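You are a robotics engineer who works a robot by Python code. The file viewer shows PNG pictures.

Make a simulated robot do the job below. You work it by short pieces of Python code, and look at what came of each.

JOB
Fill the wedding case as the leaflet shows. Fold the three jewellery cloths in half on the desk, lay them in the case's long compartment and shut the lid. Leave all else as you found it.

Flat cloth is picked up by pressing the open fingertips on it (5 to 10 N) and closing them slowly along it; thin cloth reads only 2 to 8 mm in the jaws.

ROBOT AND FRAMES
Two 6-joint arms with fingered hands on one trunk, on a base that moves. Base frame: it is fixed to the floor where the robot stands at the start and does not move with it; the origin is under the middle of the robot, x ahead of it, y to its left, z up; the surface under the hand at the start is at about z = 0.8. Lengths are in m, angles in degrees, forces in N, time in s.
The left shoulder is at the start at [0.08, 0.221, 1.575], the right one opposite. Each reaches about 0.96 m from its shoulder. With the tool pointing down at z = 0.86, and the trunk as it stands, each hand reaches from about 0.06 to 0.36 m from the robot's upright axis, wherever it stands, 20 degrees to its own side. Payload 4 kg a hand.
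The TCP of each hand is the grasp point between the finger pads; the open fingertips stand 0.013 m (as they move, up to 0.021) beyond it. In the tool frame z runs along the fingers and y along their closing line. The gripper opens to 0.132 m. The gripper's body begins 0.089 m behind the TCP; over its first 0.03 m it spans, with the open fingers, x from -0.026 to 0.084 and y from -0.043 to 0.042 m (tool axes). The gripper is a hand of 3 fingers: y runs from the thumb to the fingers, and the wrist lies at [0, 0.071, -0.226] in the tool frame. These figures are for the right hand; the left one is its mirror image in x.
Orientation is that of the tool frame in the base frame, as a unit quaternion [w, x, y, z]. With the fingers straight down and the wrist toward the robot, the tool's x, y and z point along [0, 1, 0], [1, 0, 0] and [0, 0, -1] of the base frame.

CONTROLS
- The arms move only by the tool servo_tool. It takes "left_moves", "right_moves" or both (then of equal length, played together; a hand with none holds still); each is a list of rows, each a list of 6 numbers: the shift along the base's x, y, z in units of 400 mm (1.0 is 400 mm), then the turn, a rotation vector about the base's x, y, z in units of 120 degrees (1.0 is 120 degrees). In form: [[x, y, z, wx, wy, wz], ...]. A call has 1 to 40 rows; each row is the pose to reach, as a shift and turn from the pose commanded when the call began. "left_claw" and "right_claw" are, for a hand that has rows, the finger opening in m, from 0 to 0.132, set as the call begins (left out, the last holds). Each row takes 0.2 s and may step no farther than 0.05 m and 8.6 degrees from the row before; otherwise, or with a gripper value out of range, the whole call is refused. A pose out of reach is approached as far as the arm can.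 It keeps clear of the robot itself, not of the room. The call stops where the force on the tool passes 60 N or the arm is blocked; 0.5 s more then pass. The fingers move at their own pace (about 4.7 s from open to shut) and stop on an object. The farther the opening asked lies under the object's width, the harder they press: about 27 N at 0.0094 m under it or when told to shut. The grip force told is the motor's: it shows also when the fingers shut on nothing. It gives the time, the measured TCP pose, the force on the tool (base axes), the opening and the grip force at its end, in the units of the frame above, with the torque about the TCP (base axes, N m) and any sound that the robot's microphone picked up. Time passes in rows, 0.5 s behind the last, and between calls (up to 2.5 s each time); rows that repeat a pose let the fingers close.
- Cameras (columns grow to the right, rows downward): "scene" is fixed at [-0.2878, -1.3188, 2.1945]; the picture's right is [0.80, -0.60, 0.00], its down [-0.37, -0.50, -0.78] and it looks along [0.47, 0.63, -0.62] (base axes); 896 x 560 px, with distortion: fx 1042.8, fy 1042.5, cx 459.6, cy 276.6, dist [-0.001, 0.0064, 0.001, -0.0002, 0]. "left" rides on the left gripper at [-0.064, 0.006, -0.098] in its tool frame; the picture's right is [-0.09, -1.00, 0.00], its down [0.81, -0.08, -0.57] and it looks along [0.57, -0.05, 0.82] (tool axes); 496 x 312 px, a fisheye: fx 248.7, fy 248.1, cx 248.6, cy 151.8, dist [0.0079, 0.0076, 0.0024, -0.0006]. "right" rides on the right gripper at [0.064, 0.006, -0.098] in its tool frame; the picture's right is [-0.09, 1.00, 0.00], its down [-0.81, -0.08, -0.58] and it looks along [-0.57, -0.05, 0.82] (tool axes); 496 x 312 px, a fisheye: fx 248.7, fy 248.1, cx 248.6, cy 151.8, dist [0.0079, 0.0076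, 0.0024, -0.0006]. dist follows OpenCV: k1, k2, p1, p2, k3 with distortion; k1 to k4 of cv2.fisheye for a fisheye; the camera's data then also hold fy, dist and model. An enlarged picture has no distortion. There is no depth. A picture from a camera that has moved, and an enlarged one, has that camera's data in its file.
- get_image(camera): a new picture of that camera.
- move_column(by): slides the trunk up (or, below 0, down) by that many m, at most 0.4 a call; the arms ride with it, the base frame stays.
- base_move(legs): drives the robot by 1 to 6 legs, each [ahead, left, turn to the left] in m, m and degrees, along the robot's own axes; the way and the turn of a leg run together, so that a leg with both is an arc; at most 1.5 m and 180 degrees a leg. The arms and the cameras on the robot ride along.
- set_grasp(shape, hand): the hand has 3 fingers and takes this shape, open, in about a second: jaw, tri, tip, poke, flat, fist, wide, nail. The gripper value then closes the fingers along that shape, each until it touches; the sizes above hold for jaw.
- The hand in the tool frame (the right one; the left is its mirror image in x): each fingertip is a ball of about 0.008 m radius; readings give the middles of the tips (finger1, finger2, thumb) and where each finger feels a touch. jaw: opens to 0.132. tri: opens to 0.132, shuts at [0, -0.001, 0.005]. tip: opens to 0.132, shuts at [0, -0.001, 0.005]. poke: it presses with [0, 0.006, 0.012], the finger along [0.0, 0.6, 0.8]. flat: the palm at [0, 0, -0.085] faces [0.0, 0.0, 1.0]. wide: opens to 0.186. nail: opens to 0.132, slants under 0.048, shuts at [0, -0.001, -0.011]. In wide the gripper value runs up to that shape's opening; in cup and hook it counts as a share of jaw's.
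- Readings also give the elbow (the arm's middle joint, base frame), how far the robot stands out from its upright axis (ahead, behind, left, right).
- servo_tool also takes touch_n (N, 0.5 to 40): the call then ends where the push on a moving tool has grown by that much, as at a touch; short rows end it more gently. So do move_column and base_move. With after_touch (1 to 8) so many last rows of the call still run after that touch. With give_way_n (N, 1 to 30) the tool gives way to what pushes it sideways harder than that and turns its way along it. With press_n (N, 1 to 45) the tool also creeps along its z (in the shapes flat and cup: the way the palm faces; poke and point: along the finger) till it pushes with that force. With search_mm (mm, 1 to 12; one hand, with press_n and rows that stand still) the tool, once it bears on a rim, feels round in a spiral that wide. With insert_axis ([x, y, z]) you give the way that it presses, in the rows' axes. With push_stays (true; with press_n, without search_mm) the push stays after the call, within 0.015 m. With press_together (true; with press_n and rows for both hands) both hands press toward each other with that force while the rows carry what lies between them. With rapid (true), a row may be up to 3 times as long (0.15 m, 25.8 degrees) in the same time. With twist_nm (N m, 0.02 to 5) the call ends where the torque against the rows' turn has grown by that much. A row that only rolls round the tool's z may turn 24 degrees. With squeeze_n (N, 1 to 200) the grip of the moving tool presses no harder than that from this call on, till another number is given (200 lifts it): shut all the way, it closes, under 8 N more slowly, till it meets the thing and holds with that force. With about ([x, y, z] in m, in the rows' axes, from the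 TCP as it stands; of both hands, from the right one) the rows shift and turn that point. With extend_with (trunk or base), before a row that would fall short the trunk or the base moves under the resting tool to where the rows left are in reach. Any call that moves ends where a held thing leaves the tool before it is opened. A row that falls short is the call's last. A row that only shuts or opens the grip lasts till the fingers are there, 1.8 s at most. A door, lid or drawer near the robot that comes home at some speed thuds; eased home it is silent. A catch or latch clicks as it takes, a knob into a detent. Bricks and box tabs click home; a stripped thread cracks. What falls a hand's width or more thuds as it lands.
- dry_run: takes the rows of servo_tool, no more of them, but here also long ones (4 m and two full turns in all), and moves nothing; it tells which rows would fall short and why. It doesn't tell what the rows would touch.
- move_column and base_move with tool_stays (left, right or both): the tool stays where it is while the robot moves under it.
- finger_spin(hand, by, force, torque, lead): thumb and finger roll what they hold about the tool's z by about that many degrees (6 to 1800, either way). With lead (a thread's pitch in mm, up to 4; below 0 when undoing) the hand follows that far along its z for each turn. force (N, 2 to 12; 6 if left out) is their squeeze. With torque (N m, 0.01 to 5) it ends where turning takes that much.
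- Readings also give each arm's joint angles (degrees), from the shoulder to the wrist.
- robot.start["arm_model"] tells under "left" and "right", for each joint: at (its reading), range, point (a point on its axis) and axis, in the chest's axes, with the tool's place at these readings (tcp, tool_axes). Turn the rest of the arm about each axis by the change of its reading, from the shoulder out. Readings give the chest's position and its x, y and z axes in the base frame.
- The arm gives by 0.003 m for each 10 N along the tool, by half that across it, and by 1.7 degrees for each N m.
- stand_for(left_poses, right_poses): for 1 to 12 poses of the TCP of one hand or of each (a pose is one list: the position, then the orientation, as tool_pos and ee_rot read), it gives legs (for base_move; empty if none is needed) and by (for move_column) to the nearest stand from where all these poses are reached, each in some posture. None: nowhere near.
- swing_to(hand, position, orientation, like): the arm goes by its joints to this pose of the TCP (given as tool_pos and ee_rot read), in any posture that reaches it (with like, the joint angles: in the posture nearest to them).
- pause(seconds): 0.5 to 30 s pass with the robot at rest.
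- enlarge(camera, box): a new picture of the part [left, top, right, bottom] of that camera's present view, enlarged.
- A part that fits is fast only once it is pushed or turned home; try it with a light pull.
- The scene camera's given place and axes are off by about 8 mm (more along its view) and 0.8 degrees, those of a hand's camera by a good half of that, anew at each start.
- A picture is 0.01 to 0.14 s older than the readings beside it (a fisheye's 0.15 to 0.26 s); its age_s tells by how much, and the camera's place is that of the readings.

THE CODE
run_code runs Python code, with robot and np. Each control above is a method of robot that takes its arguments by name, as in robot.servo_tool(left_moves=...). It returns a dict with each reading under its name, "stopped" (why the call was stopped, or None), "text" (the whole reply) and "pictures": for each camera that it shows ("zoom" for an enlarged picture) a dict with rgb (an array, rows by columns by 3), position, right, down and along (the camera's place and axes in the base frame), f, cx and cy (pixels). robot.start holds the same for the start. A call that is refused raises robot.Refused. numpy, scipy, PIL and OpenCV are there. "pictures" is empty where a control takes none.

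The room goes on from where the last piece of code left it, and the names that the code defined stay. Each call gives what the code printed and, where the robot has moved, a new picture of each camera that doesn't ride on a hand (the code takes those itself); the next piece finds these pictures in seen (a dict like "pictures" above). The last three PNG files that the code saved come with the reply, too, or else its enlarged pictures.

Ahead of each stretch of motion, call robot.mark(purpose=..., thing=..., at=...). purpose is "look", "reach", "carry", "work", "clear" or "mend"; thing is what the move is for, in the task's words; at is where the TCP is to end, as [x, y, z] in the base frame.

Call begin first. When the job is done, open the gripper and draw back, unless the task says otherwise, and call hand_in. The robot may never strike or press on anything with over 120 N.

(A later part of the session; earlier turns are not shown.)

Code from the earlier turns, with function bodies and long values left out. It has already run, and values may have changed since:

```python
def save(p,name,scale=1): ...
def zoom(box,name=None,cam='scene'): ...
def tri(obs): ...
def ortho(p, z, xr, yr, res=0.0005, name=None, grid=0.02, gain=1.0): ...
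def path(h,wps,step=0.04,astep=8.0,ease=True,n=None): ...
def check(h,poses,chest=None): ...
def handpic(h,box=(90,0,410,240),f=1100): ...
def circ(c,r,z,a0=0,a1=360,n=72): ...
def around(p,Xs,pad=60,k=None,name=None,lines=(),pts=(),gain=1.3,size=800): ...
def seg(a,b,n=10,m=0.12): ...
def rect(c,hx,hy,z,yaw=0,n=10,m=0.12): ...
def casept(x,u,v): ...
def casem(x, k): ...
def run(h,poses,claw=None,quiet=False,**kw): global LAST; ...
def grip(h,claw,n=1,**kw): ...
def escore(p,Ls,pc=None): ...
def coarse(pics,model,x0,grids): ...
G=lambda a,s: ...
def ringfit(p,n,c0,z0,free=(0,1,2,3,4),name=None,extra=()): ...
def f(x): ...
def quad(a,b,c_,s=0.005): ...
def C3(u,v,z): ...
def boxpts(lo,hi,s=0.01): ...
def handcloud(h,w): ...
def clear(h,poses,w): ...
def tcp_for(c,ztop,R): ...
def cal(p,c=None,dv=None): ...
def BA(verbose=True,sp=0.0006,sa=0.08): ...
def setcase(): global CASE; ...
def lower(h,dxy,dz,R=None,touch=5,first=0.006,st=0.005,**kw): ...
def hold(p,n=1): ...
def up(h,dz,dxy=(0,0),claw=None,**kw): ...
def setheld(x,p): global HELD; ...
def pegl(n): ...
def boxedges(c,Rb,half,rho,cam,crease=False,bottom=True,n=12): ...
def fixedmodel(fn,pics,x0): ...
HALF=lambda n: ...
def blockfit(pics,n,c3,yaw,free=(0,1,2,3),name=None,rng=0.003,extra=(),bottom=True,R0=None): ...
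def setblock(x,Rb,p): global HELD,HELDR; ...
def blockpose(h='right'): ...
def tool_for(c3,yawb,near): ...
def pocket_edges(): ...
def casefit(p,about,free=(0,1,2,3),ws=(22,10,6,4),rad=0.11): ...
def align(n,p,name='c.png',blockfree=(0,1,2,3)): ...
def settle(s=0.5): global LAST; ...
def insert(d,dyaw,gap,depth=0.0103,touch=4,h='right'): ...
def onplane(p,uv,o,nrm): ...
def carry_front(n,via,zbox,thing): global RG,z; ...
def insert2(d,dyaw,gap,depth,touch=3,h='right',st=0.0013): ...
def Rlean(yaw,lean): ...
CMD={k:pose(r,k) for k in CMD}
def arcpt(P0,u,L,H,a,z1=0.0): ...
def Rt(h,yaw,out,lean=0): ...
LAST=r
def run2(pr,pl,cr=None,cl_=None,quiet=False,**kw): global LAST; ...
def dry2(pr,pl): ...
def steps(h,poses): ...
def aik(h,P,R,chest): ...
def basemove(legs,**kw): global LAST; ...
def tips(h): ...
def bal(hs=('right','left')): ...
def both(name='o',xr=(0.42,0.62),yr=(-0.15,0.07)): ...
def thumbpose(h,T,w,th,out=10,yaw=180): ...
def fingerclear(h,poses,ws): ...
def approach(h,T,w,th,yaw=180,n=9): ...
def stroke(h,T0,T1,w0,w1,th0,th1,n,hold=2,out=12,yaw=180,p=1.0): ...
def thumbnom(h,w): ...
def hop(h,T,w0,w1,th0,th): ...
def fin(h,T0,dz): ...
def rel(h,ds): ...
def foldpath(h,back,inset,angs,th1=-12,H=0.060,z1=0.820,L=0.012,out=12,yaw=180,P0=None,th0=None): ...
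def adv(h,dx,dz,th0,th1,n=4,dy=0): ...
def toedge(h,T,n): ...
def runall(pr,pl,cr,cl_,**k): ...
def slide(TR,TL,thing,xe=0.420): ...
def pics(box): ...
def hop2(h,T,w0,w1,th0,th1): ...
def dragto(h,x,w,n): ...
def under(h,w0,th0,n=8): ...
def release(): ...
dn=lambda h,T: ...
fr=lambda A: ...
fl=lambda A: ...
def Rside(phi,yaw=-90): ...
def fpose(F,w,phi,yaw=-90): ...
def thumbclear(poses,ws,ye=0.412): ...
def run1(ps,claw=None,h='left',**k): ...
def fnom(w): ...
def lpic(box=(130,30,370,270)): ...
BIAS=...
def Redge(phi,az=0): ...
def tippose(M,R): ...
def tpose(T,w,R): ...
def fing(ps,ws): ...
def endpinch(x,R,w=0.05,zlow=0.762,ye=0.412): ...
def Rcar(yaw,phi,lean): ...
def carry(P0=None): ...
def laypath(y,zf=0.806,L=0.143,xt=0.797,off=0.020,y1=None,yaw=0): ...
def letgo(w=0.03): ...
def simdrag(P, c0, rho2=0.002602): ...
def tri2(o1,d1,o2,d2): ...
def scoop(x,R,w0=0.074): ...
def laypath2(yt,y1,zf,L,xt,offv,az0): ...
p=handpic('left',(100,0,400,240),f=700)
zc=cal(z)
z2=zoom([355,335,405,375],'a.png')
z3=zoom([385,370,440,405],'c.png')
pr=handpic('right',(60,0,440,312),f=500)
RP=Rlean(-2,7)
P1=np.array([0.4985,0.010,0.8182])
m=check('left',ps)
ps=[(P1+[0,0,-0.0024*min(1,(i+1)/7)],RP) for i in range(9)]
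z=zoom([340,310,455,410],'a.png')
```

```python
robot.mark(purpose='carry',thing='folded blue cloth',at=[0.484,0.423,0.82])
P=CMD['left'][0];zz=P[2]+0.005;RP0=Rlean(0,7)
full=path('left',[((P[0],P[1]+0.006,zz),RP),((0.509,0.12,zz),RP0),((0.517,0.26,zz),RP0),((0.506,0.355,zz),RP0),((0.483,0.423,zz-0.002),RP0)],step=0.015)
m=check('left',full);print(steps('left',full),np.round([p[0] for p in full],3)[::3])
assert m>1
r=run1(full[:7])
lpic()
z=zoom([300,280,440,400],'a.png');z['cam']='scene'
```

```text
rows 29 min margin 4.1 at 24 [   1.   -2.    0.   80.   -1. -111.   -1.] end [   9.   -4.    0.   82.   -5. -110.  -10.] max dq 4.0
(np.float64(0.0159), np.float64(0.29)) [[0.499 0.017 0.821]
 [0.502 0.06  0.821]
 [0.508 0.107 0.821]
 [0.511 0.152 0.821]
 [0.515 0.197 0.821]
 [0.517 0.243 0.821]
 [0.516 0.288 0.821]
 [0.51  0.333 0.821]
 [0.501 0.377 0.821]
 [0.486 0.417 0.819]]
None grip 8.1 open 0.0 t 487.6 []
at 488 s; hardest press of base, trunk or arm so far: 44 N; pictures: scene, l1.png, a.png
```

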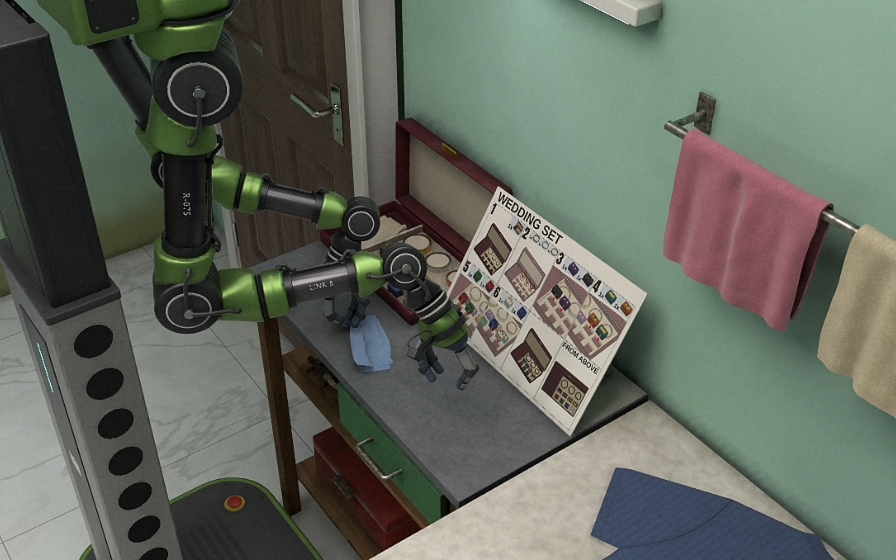

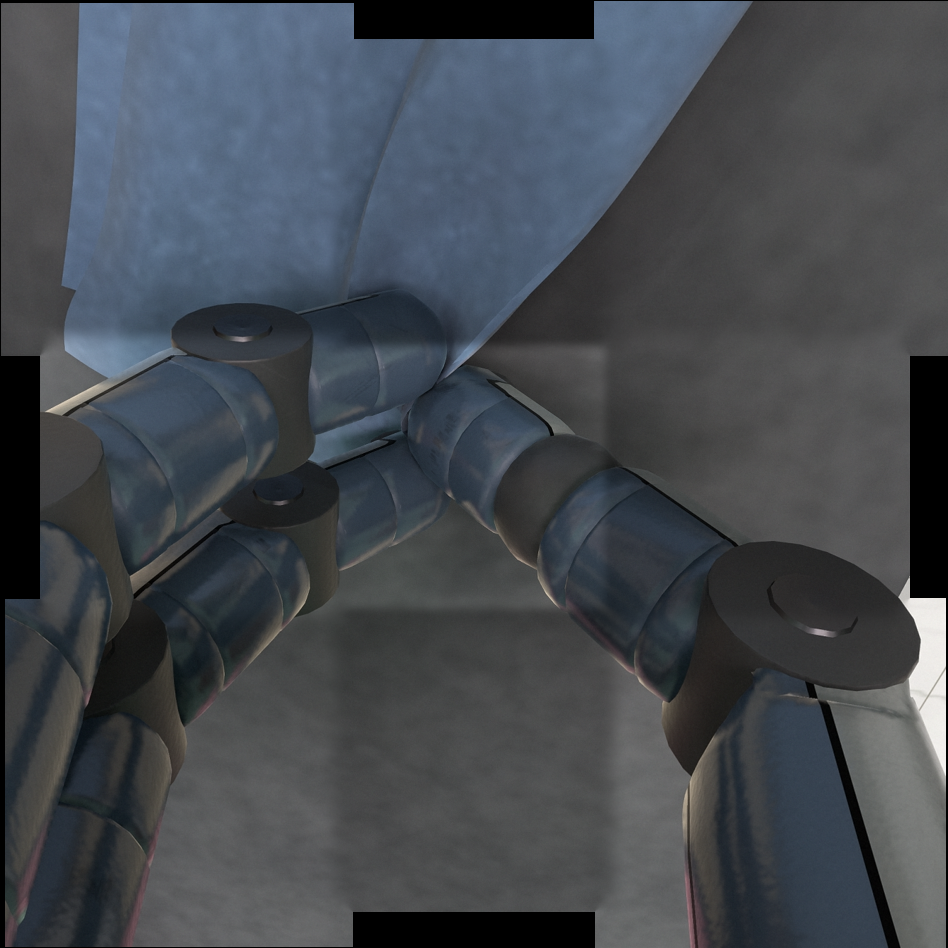

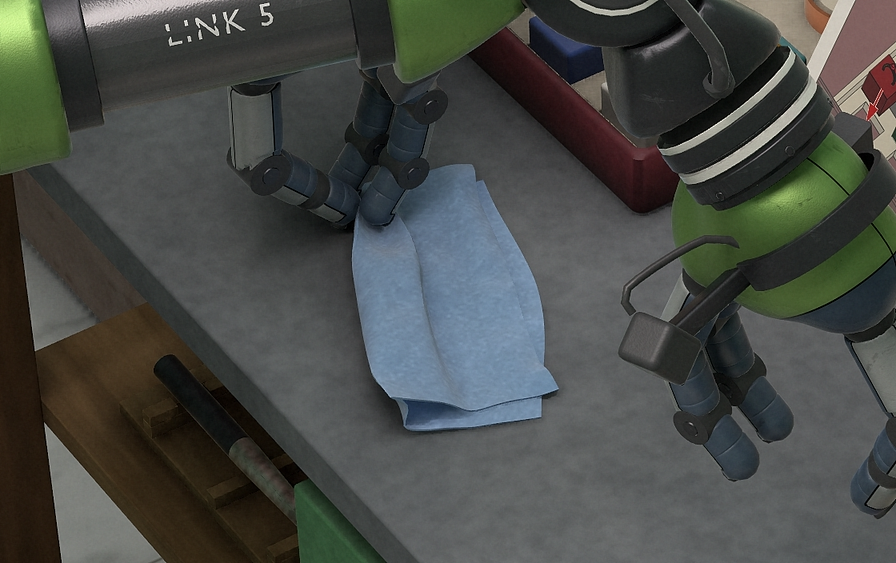

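```python
z=zoom([335,305,405,380],'a.png');z['cam']='scene'
ortho(cal(z),0.803,(0.41,0.61),(-0.08,0.16),res=0.00025,name='b.png',grid=0.02)
p=handpic('left',(100,0,400,200),f=700);save(p,'l1.png')
```

```text
at 488 s; hardest press of base, trunk or arm so far: 44 N; pictures: a.png, b.png, l1.png
```

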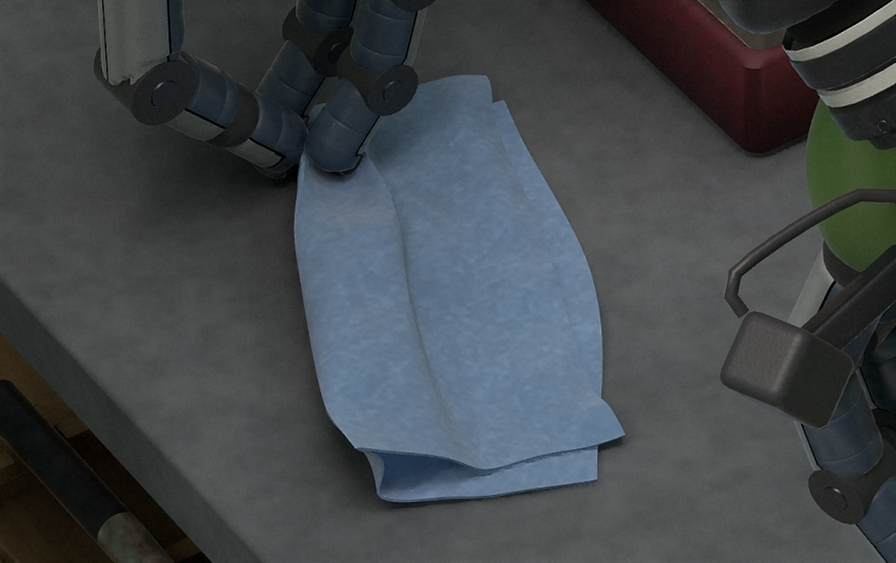

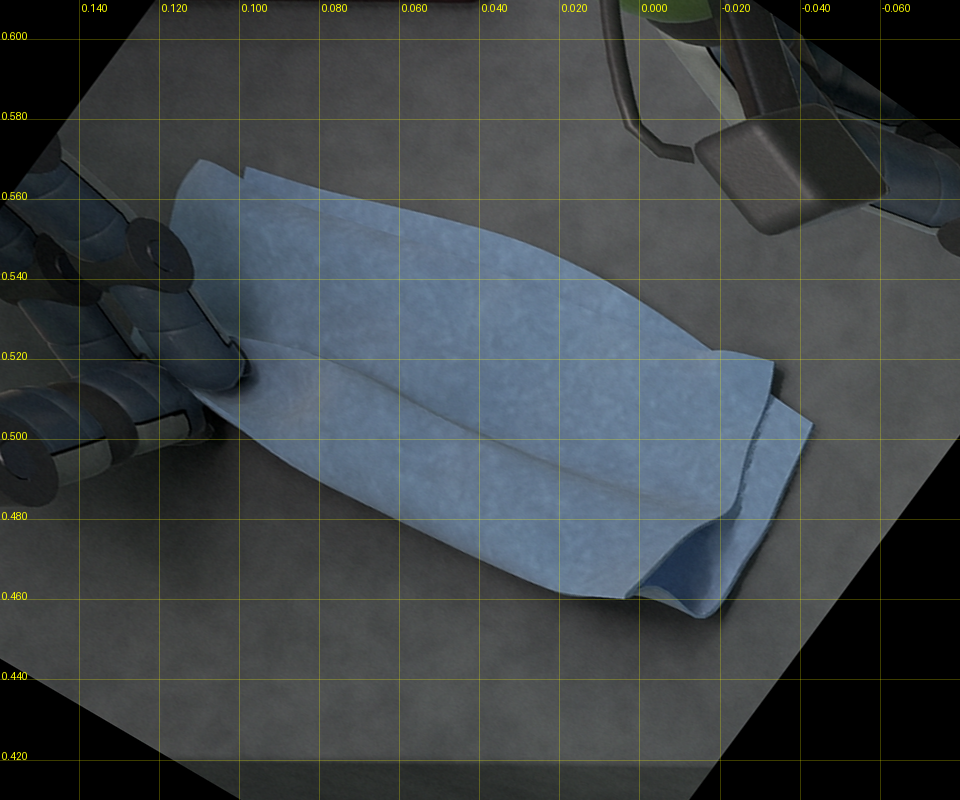

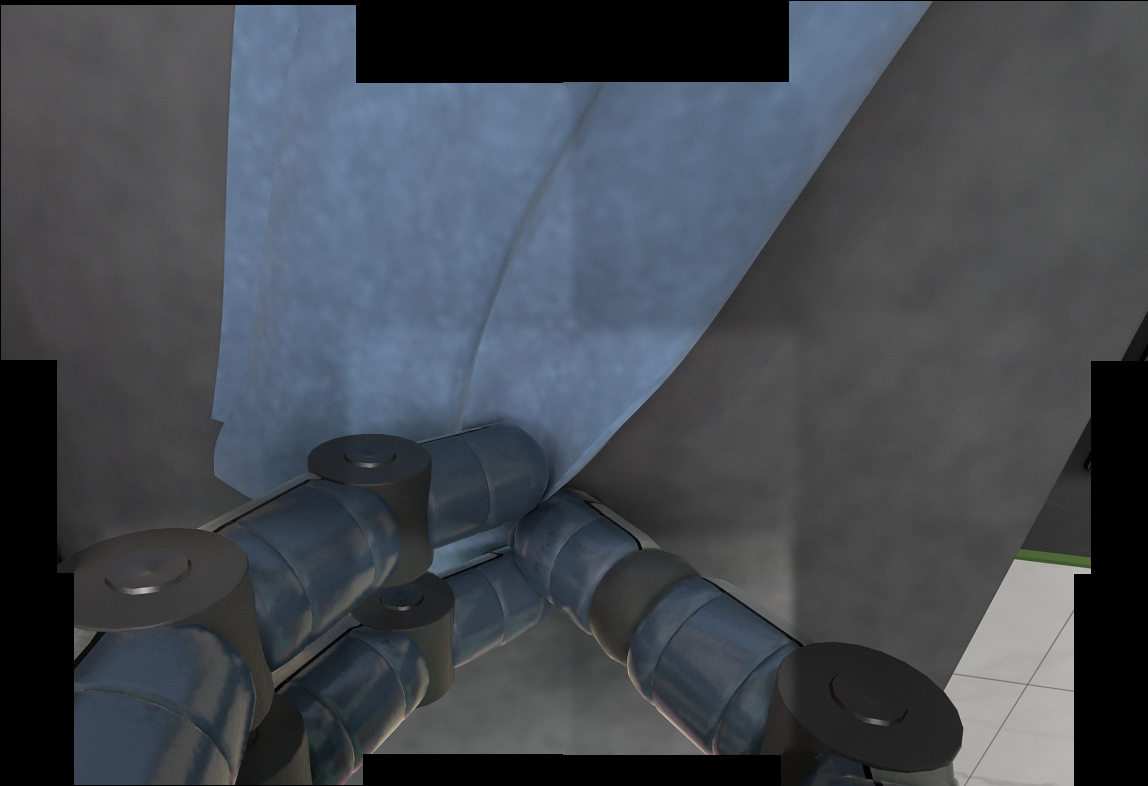

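```python
zz=CMD['left'][0][2]
full=path('left',[((0.513,0.17,zz),RP0),((0.517,0.25,zz),RP0),((0.506,0.34,zz),RP0),((0.478,0.426,zz-0.002),RP0)],step=0.015)
m=check('left',full);print(steps('left',full));assert m>1
r=run1(full)
p=handpic('left',(100,0,400,270),f=700);save(p,'l1.png')
z=zoom([245,225,315,285],'a.png');z['cam']='scene'
ortho(cal(z),0.803,(0.42,0.58),(0.30,0.47),res=0.0002,name='c.png',grid=0.01)
```

```text
rows 22 min margin 4.3 at 16 [  -1.   -2.    0.   80.    1. -111.    1.] end [  10.   -5.    0.   82.   -6. -110.  -10.] max dq 3.0
(np.float64(0.0157), np.float64(0.16))
None grip 7.9 open 0.0 t 492.8 []
at 493 s; hardest press of base, trunk or arm so far: 44 N; pictures: scene, l1.png, a.png, c.png
```

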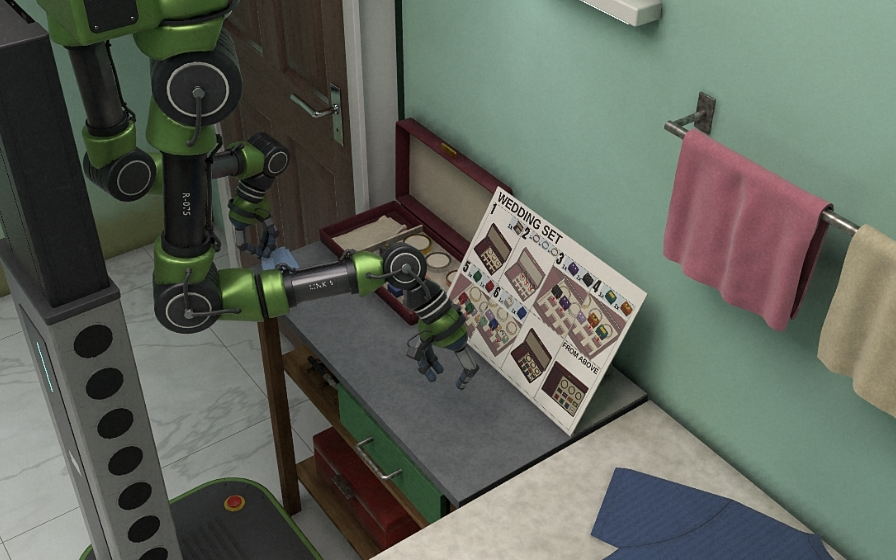

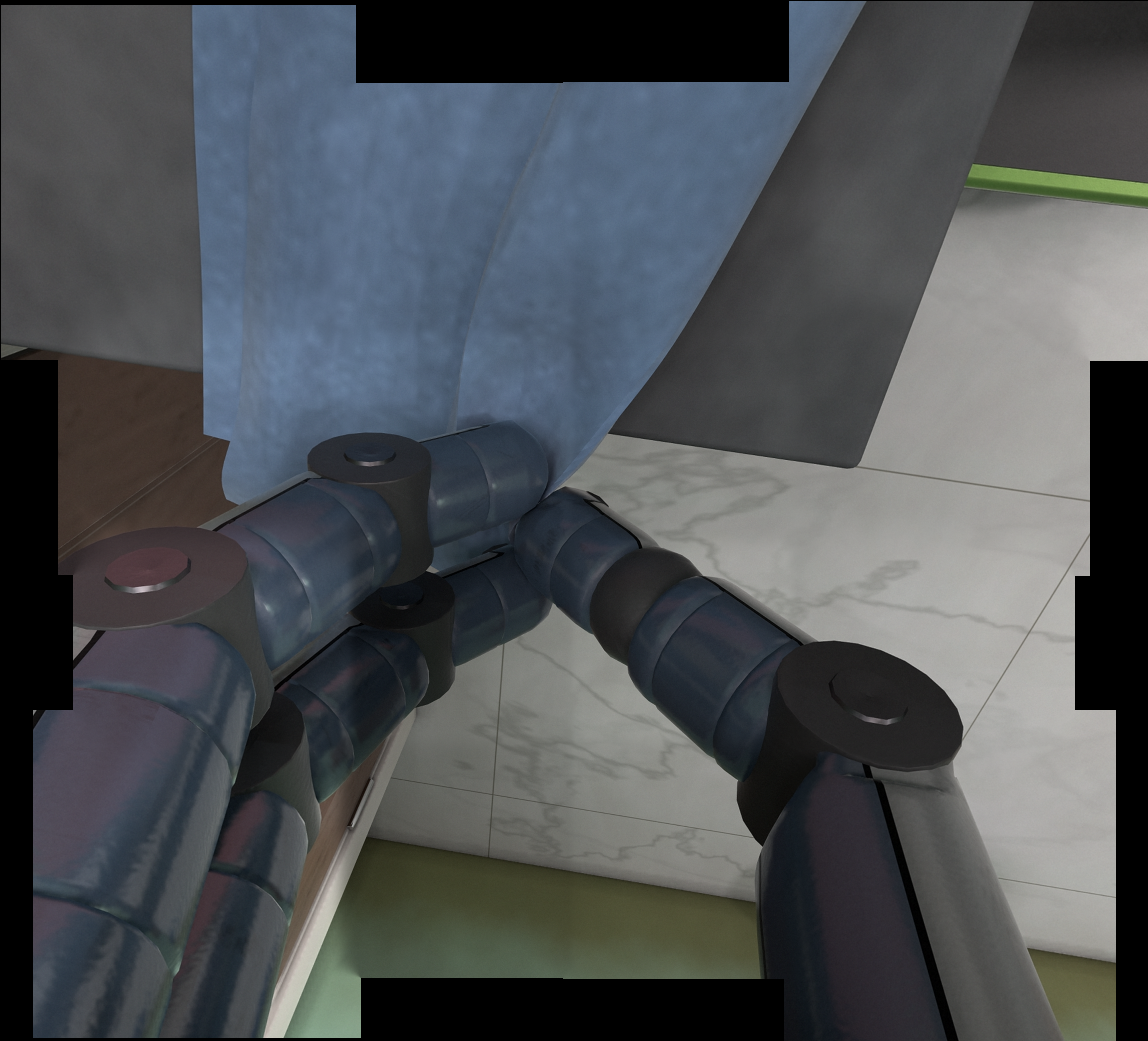

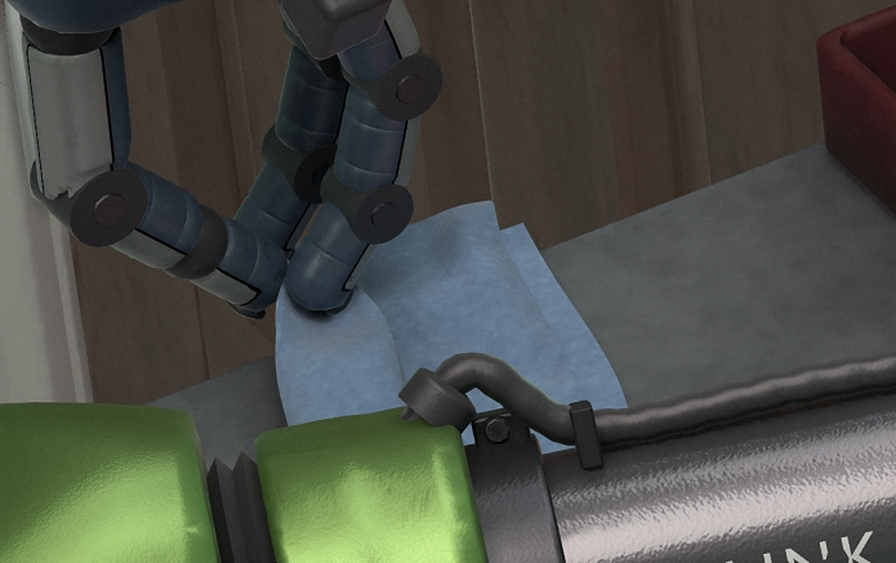

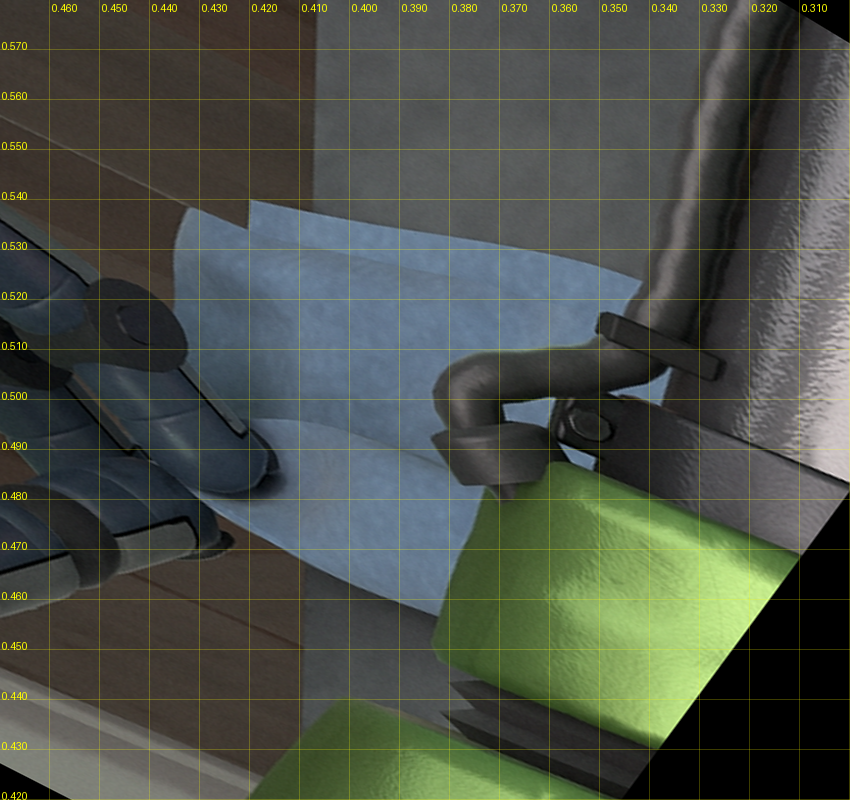

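```python
P=CMD['left'][0]
r=run1([(P+[-0.001,0.003,-0.0005],RP0),(P+[-0.002,0.005,-0.001],RP0)])
robot.mark(purpose='reach',thing='end of the folded blue cloth',at=[0.508,0.455,0.86])
P=CMD['left'][0]
pre=[(P+[0,0,dz],RP0) for dz in (0.0,0.001,0.003,0.007)]
C0=CMD['left'];CMD['left']=pre[-1]
sw=path('left',[(P+[0.004,0.004,0.026],Rcar(-14,8,10)),((0.497,0.447,0.862),Rcar(-58,28,9)),((0.508,0.455,0.86),Rside(40,-100))],step=0.03)
CMD['left']=C0
ps=pre+sw
m=check('left',ps);print(steps('left',ps));assert m>1
r=run1(ps,0.055)
pA=handpic('left',(100,0,400,270),f=700);save(pA,'l1.png')
ortho(cal(pA),0.803,(0.41,0.57),(0.26,0.47),res=0.00022,name='b.png',grid=0.01)
z=zoom([245,225,315,285],'a.png');z['cam']='scene'
```

```text
None grip 7.8 open 0.0 t 494.1 []
rows 18 min margin 3.9 at 3 [  10.   -5.    0.   84.   -6. -111.  -11.] end [  30.   -3.    0.   85.    4.  -77. -128.] max dq 10.0
(np.float64(0.0099), np.float64(8.08))
None grip 0.0 open 0.0552 t 498.7 []
at 499 s; hardest press of base, trunk or arm so far: 44 N; pictures: scene, l1.png, b.png, a.png
```

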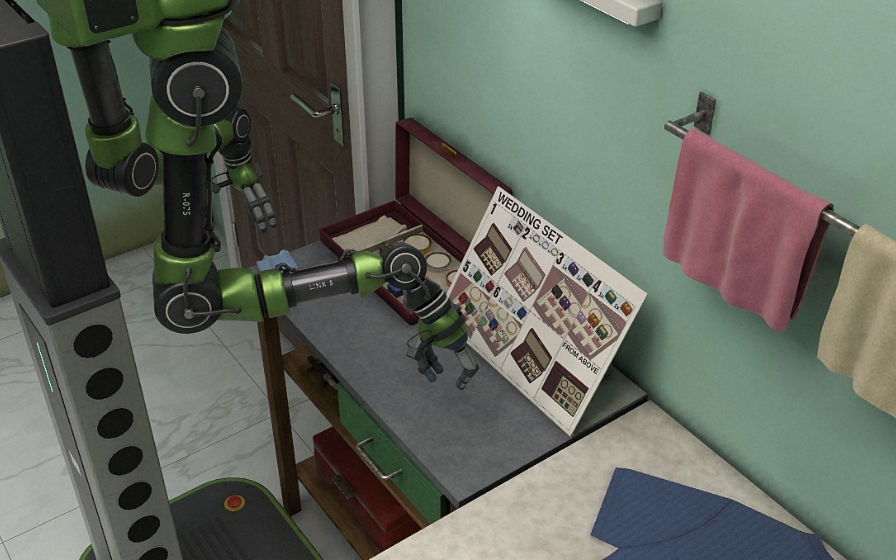

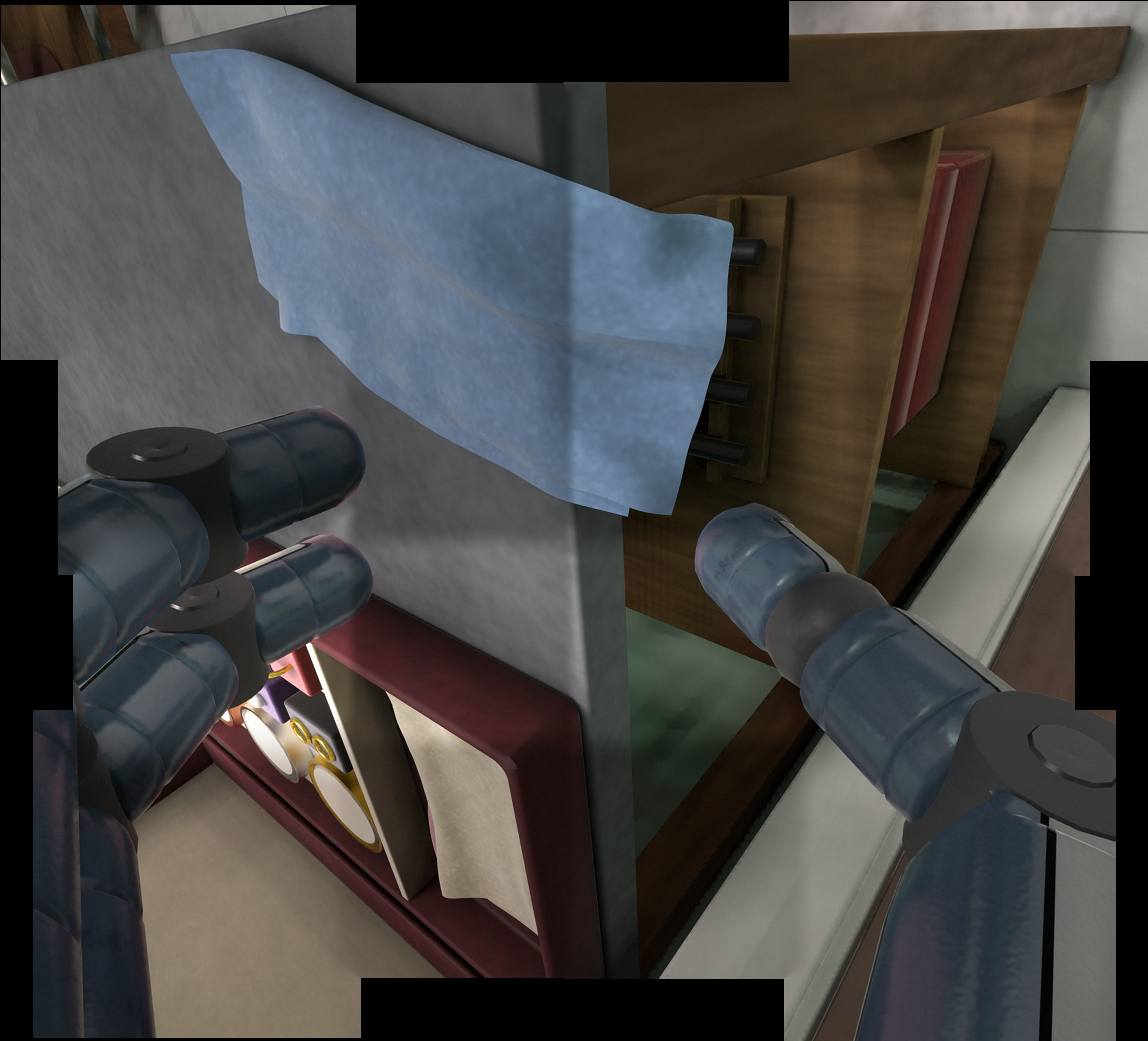

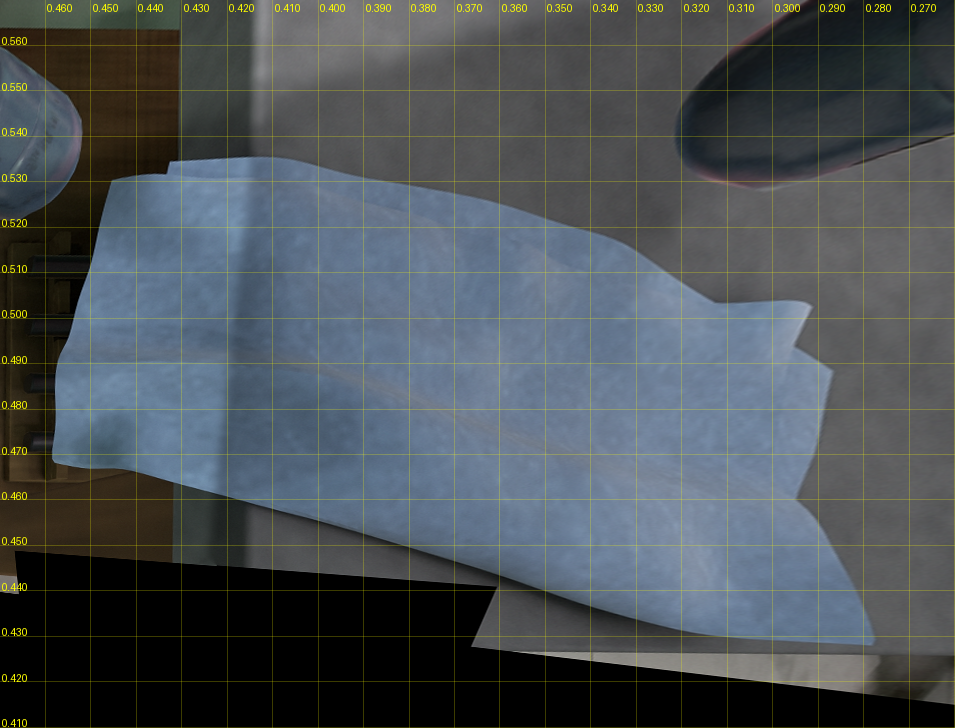

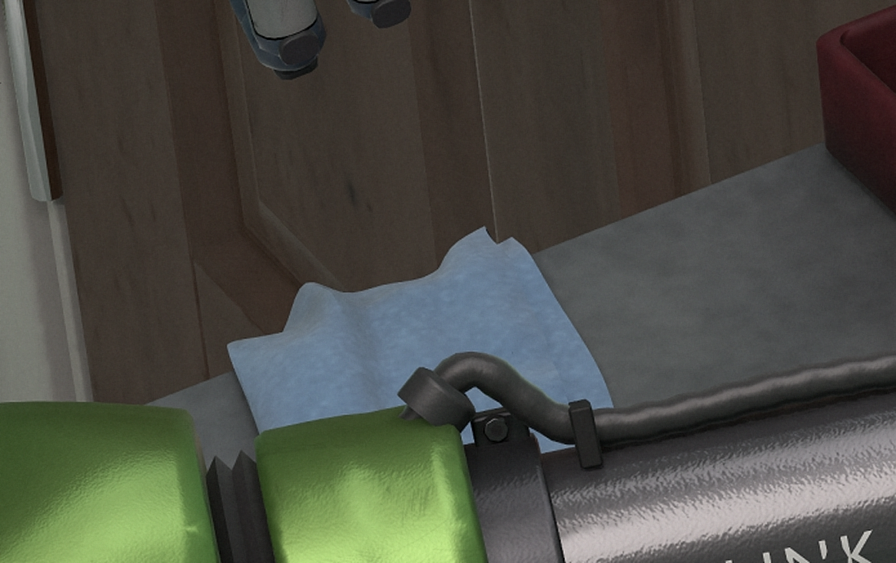

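```python
RE=Redge(55,-13);ME=np.array([0.502,0.428,0.799])
robot.mark(purpose='reach',thing='end of the folded blue cloth',at=list(ME))
pp=tippose(ME+[0.006,0.030,-0.001],RE)
ps=path('left',[(pp[0]+[0.001,0.003,0.028],Redge(49,-12)),pp],step=0.02)
m=check('left',ps);print(steps('left',ps));assert m>1
r=run1(ps,0.064)
p=handpic('left',(130,30,370,270),f=800);save(p,'l1.png')
print(np.round(tips('left'),4),cal(p)['position'])
```

```text
rows 4 min margin 23.2 at 3 [  34.   15.    0.   45.   11.  -72. -141.] end [  34.   15.    0.   45.   11.  -72. -141.] max dq 15.0
(np.float64(0.021), np.float64(7.89))
None grip 0.1 open 0.0635 t 500.0 []
[[0.4906 0.4376 0.8298]
 [0.514  0.4324 0.8294]
 [0.5131 0.4804 0.7644]] [0.46600977 0.55093878 0.85464259]
at 500 s; hardest press of base, trunk or arm so far: 44 N; pictures: scene, l1.png
```

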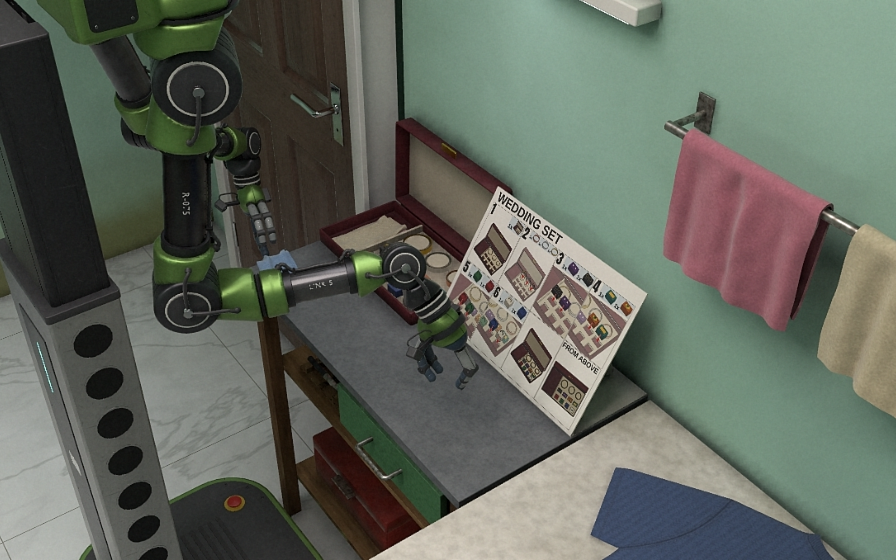

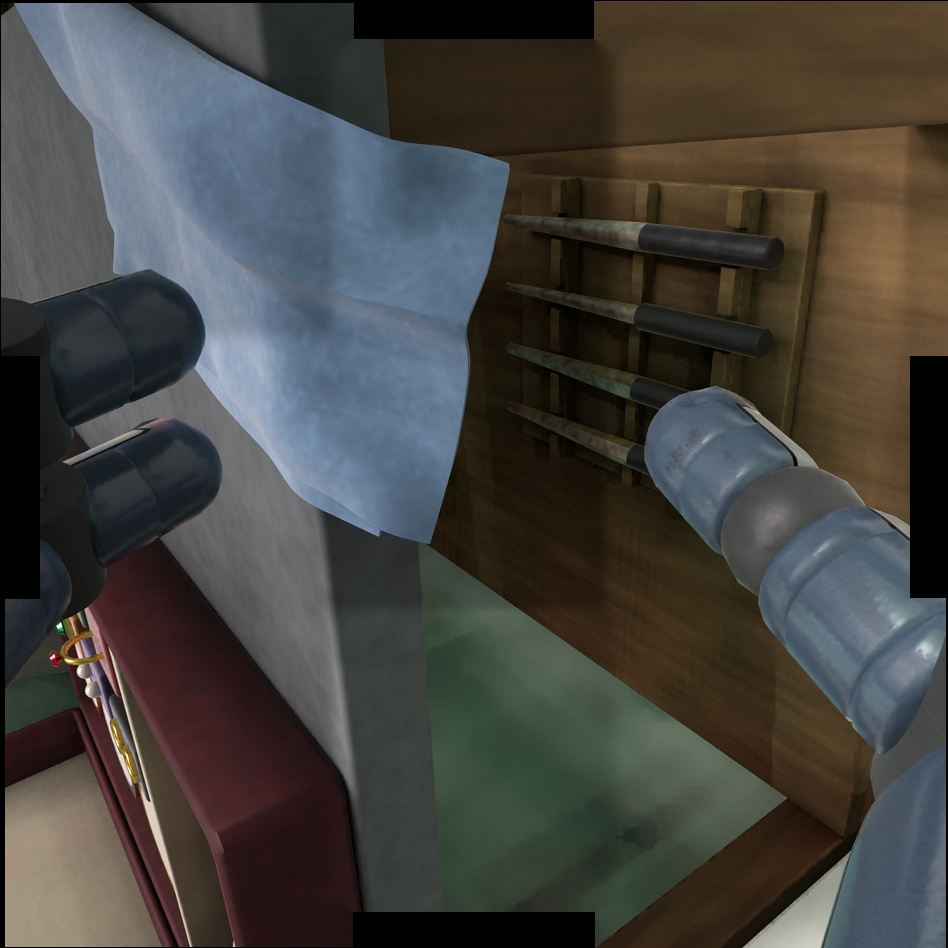

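```python
for a,b in (((733,226),(509,165)),((672,514),(430,543)),((628,516),(380,536)),((722,352),(467,335))):
    X,e=tri([(cal(pA),a),(cal(p),b)]);print(np.round(X,4),np.round(e,4))
```

```text
[0.4743 0.4403 0.7686] [0.0006 0.0006]
[0.5413 0.4344 0.7852] [0.0007 0.0007]
[0.5426 0.4234 0.7902] [0.0007 0.0007]
[0.4983 0.446  0.7822] [0. 0.]
at 500 s; hardest press of base, trunk or arm so far: 44 N; pictures: none, as the robot has not moved
```

```python
w0=0.068;x=0.504
T0=thumbnom('left',w0)
A=path('left',[tpose((T0[0]-0.003,0.460,0.755),w0,RE),tpose((x,0.435,0.754),w0,RE),tpose((x-0.003,0.418,0.756),w0,RE)],n=6)
K=[(0.419,0.760),(0.422,0.765),(0.426,0.770),(0.429,0.776),(0.431,0.782),(0.432,0.787),(0.432,0.791),(0.4315,0.795)]
ws=list(np.clip(w0-0.0056*np.arange(len(K)),0,None))
B=[tpose((x+0.23*(y-0.429),y,z_),w,RE) for (y,z_),w in zip(K,ws)]
m=check('left',A+B);print(steps('left',A+B));assert m>1
r=run1(A,w0)
p=handpic('left',(130,30,370,270),f=800);save(p,'l0.png')
r=run1(B,ws[-1],squeeze_n=7)
bal(('left',))
p=handpic('left',(130,30,370,270),f=800);save(p,'l1.png')
z=zoom([245,225,315,285],'a.png');z['cam']='scene'
print(np.round(tips('left'),4))
```

```text
rows 14 min margin 23.1 at 0 [  33.   15.    0.   45.   11.  -71. -140.] end [  29.    8.    0.   59.   11.  -77. -136.] max dq 3.0
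(np.float64(0.0138), np.float64(0.18))
None grip 0.0 open 0.0669 t 501.5 []
None grip 0.0 open 0.029 t 503.5 []
left F [-1.6 -1.1 -1.4] cop rel TCP mm [349. -67.] tips rel [[-16.2, -14.6, 31.0], [8.7, -18.9, 31.8], [2.4, 10.3, -4.2]] open 0.029
[]
[[0.4863 0.4066 0.831 ]
 [0.5112 0.4023 0.8318]
 [0.5049 0.4315 0.7958]]
at 503 s; hardest press of base, trunk or arm so far: 44 N; pictures: scene, l0.png, l1.png, a.png
```

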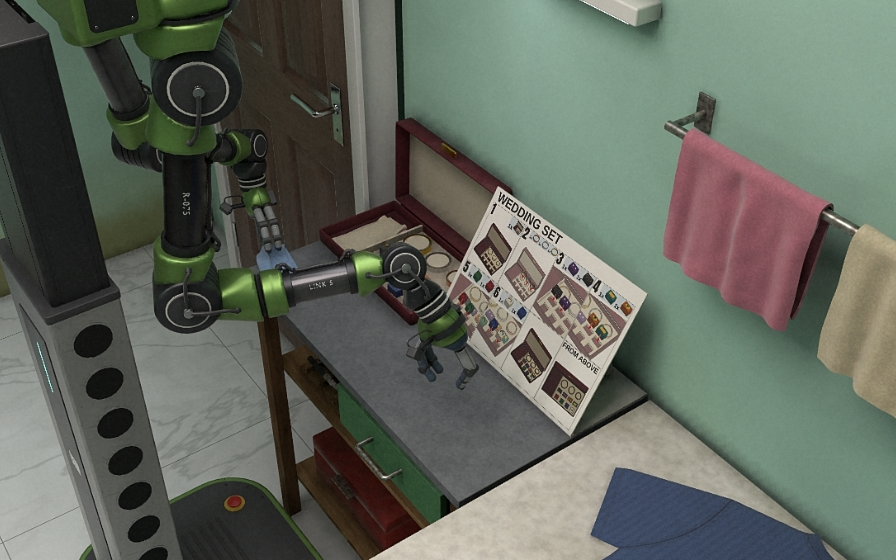

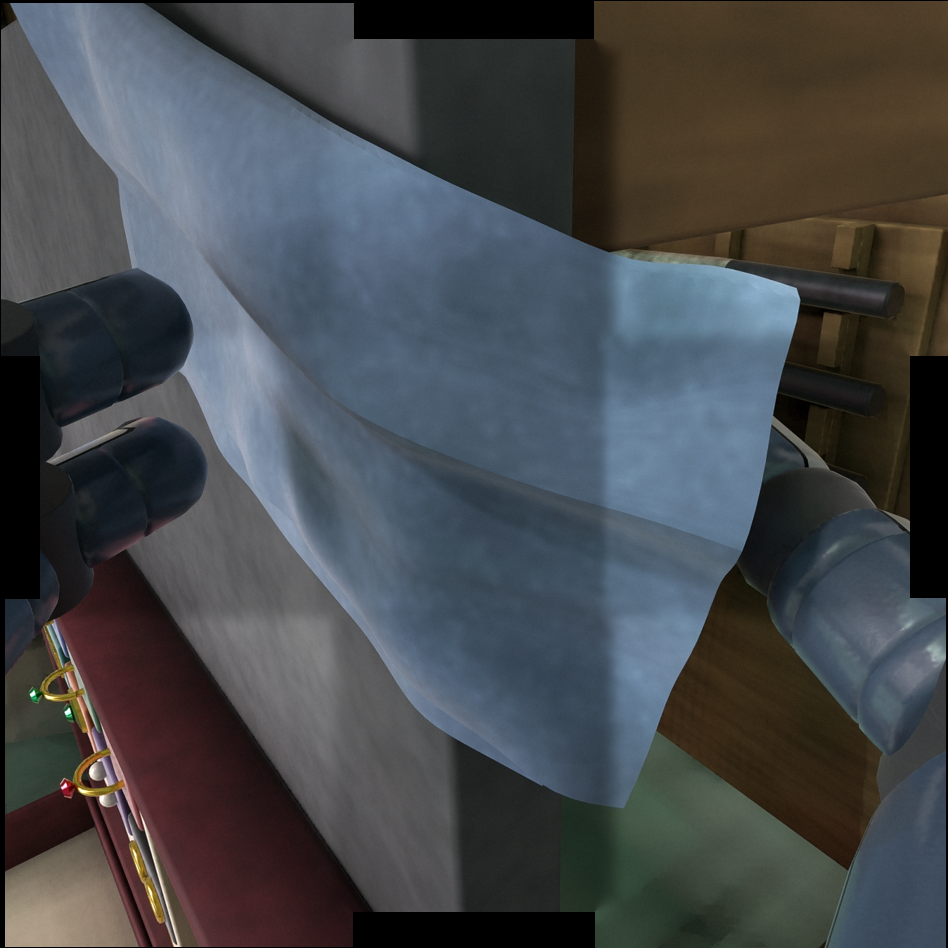

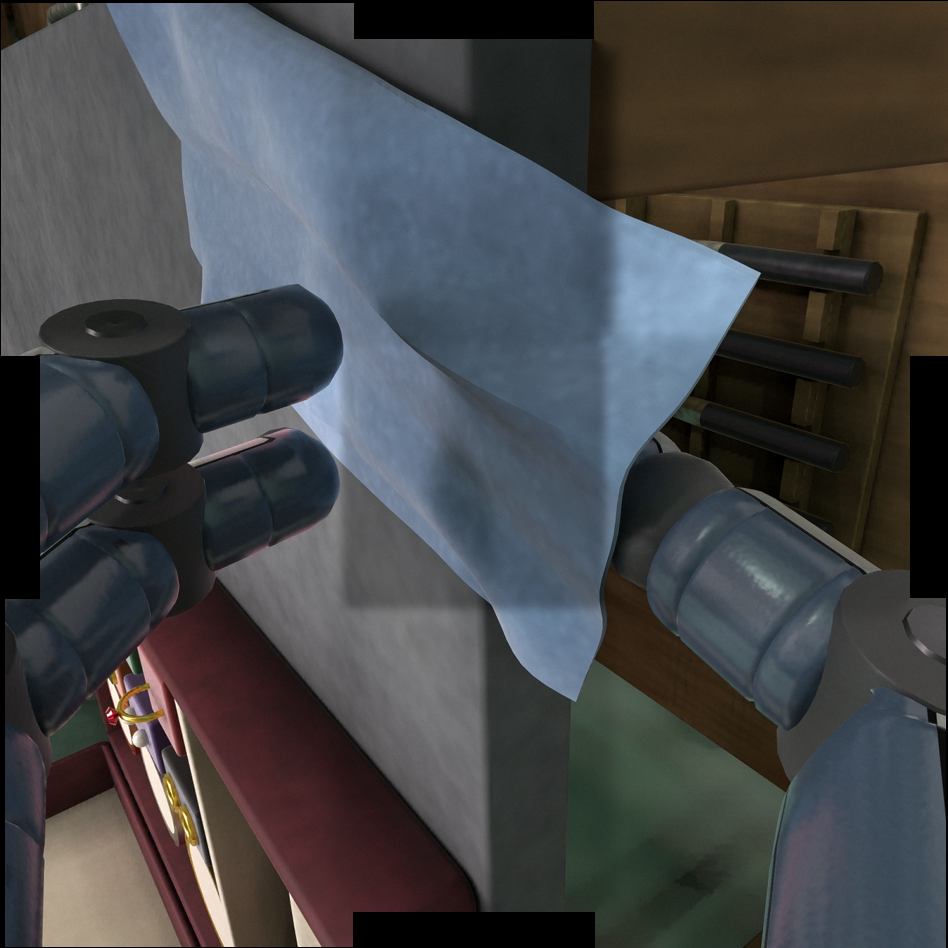

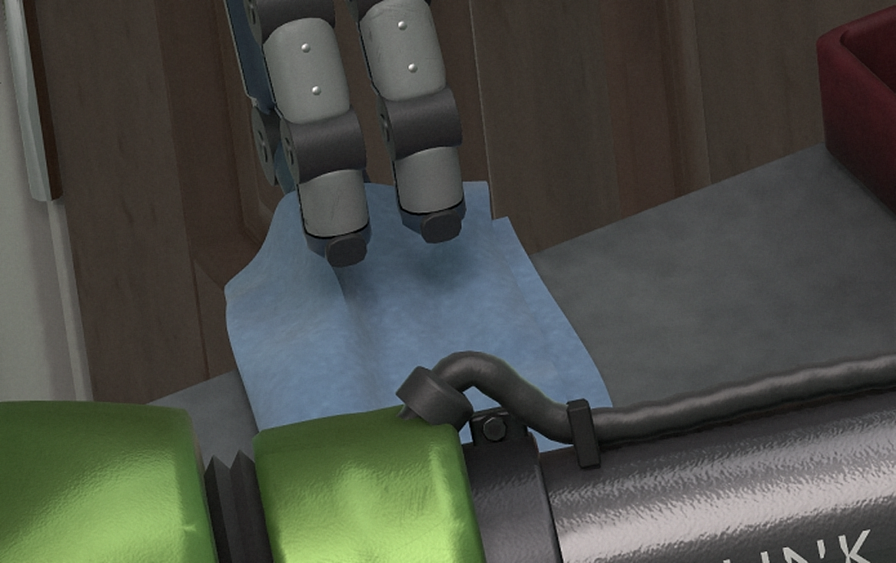

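```python
B2=[tpose((0.5045,y,z_),w,RE) for (y,z_),w in zip([(0.4315,0.799),(0.4315,0.802),(0.4315,0.804),(0.4315,0.805),(0.4315,0.806),(0.4315,0.806),(0.4315,0.806)],[0.024,0.018,0.013,0.007,0.002,0,0])]
r=run1(B2,0.0,squeeze_n=7)
bal(('left',))
lpic()
z=zoom([245,225,315,285],'a.png');z['cam']='scene'
ps=carry();check('left',ps);print(steps('left',ps))
```

```text
None grip 7.0 open 0.0 t 505.3 []
left F [-1.8 -0.9 -1.1] cop rel TCP mm [412. -94.] tips rel [[-12.9, -5.5, 17.5], [9.4, -12.2, 15.9], [0.4, -1.3, 7.2]] open 0.0
[]
rows 18 min margin 3.2 at 14 [  -5.    4.    0.  102.   -8. -112.  -13.] end [  -4.   12.    0.   91.    1. -110.    4.] max dq 13.0
(np.float64(0.0308), np.float64(7.4))
at 506 s; hardest press of base, trunk or arm so far: 44 N; pictures: scene, l1.png, a.png
```

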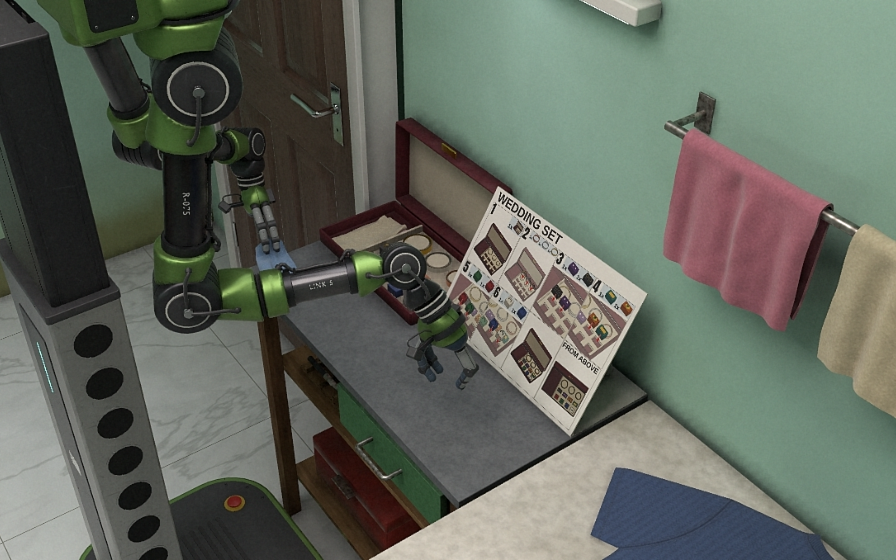

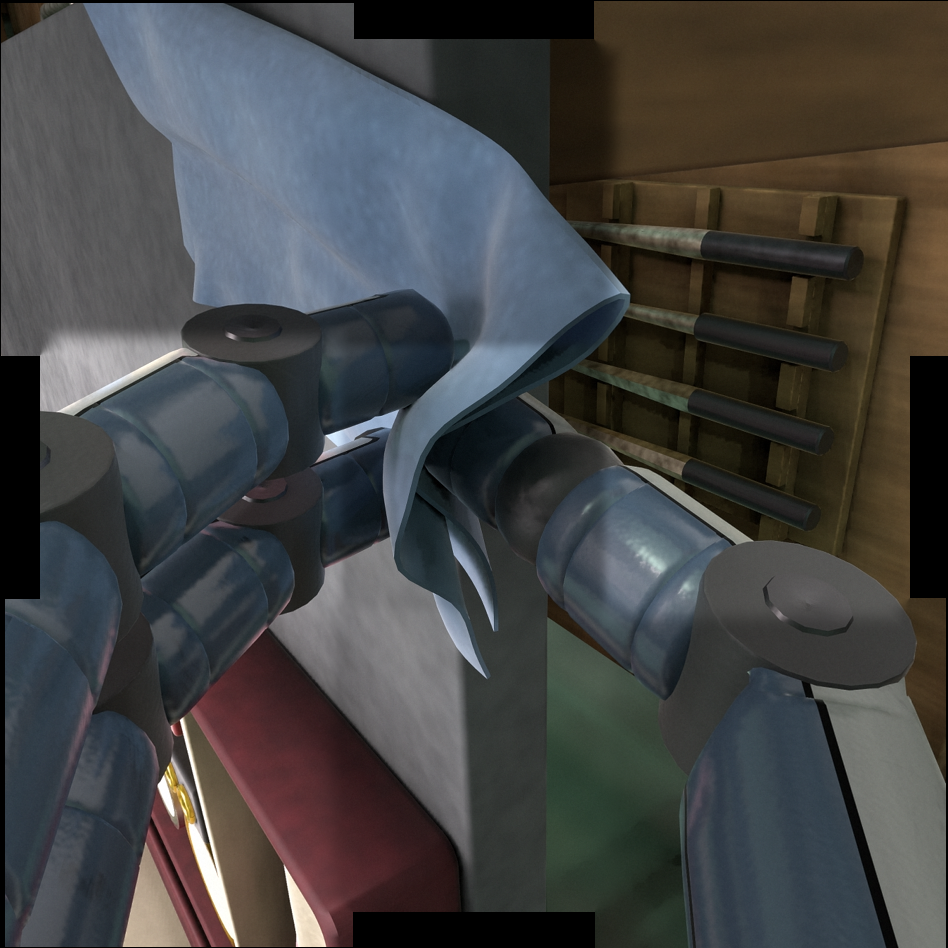

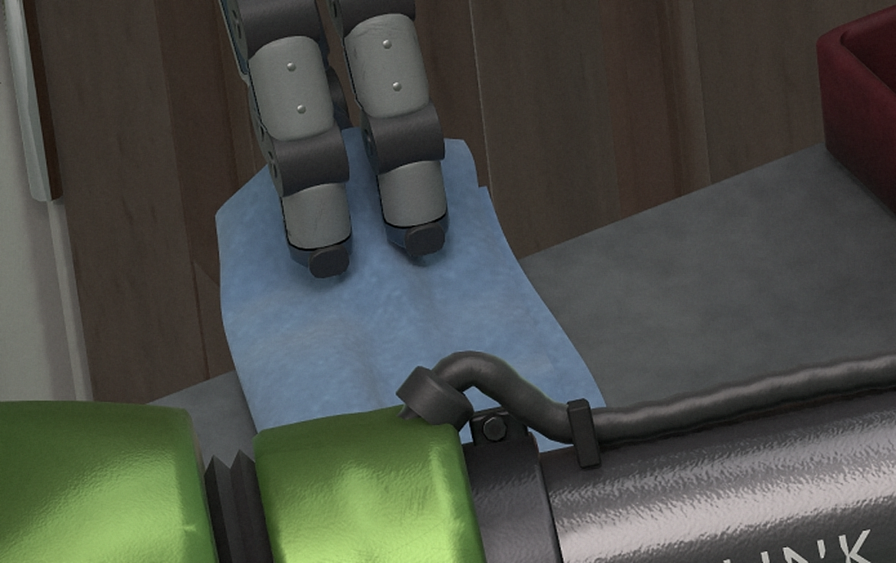

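```python
robot.mark(purpose='carry',thing='folded blue cloth',at=[0.665,0.347,0.85])
r=run1(ps)
z=zoom([340,140,430,240],'a.png');z['cam']='scene';zc=cal(z)
p2=handpic('left',(190,0,370,150),f=1000);save(p2,'l1.png')
print(CMD['left'][0])
```

```text
None grip 6.7 open 0.0 t 510.3 []
[0.7153 0.3427 0.9954]
at 515 s; hardest press of base, trunk or arm so far: 44 N; pictures: scene, a.png, l1.png
```

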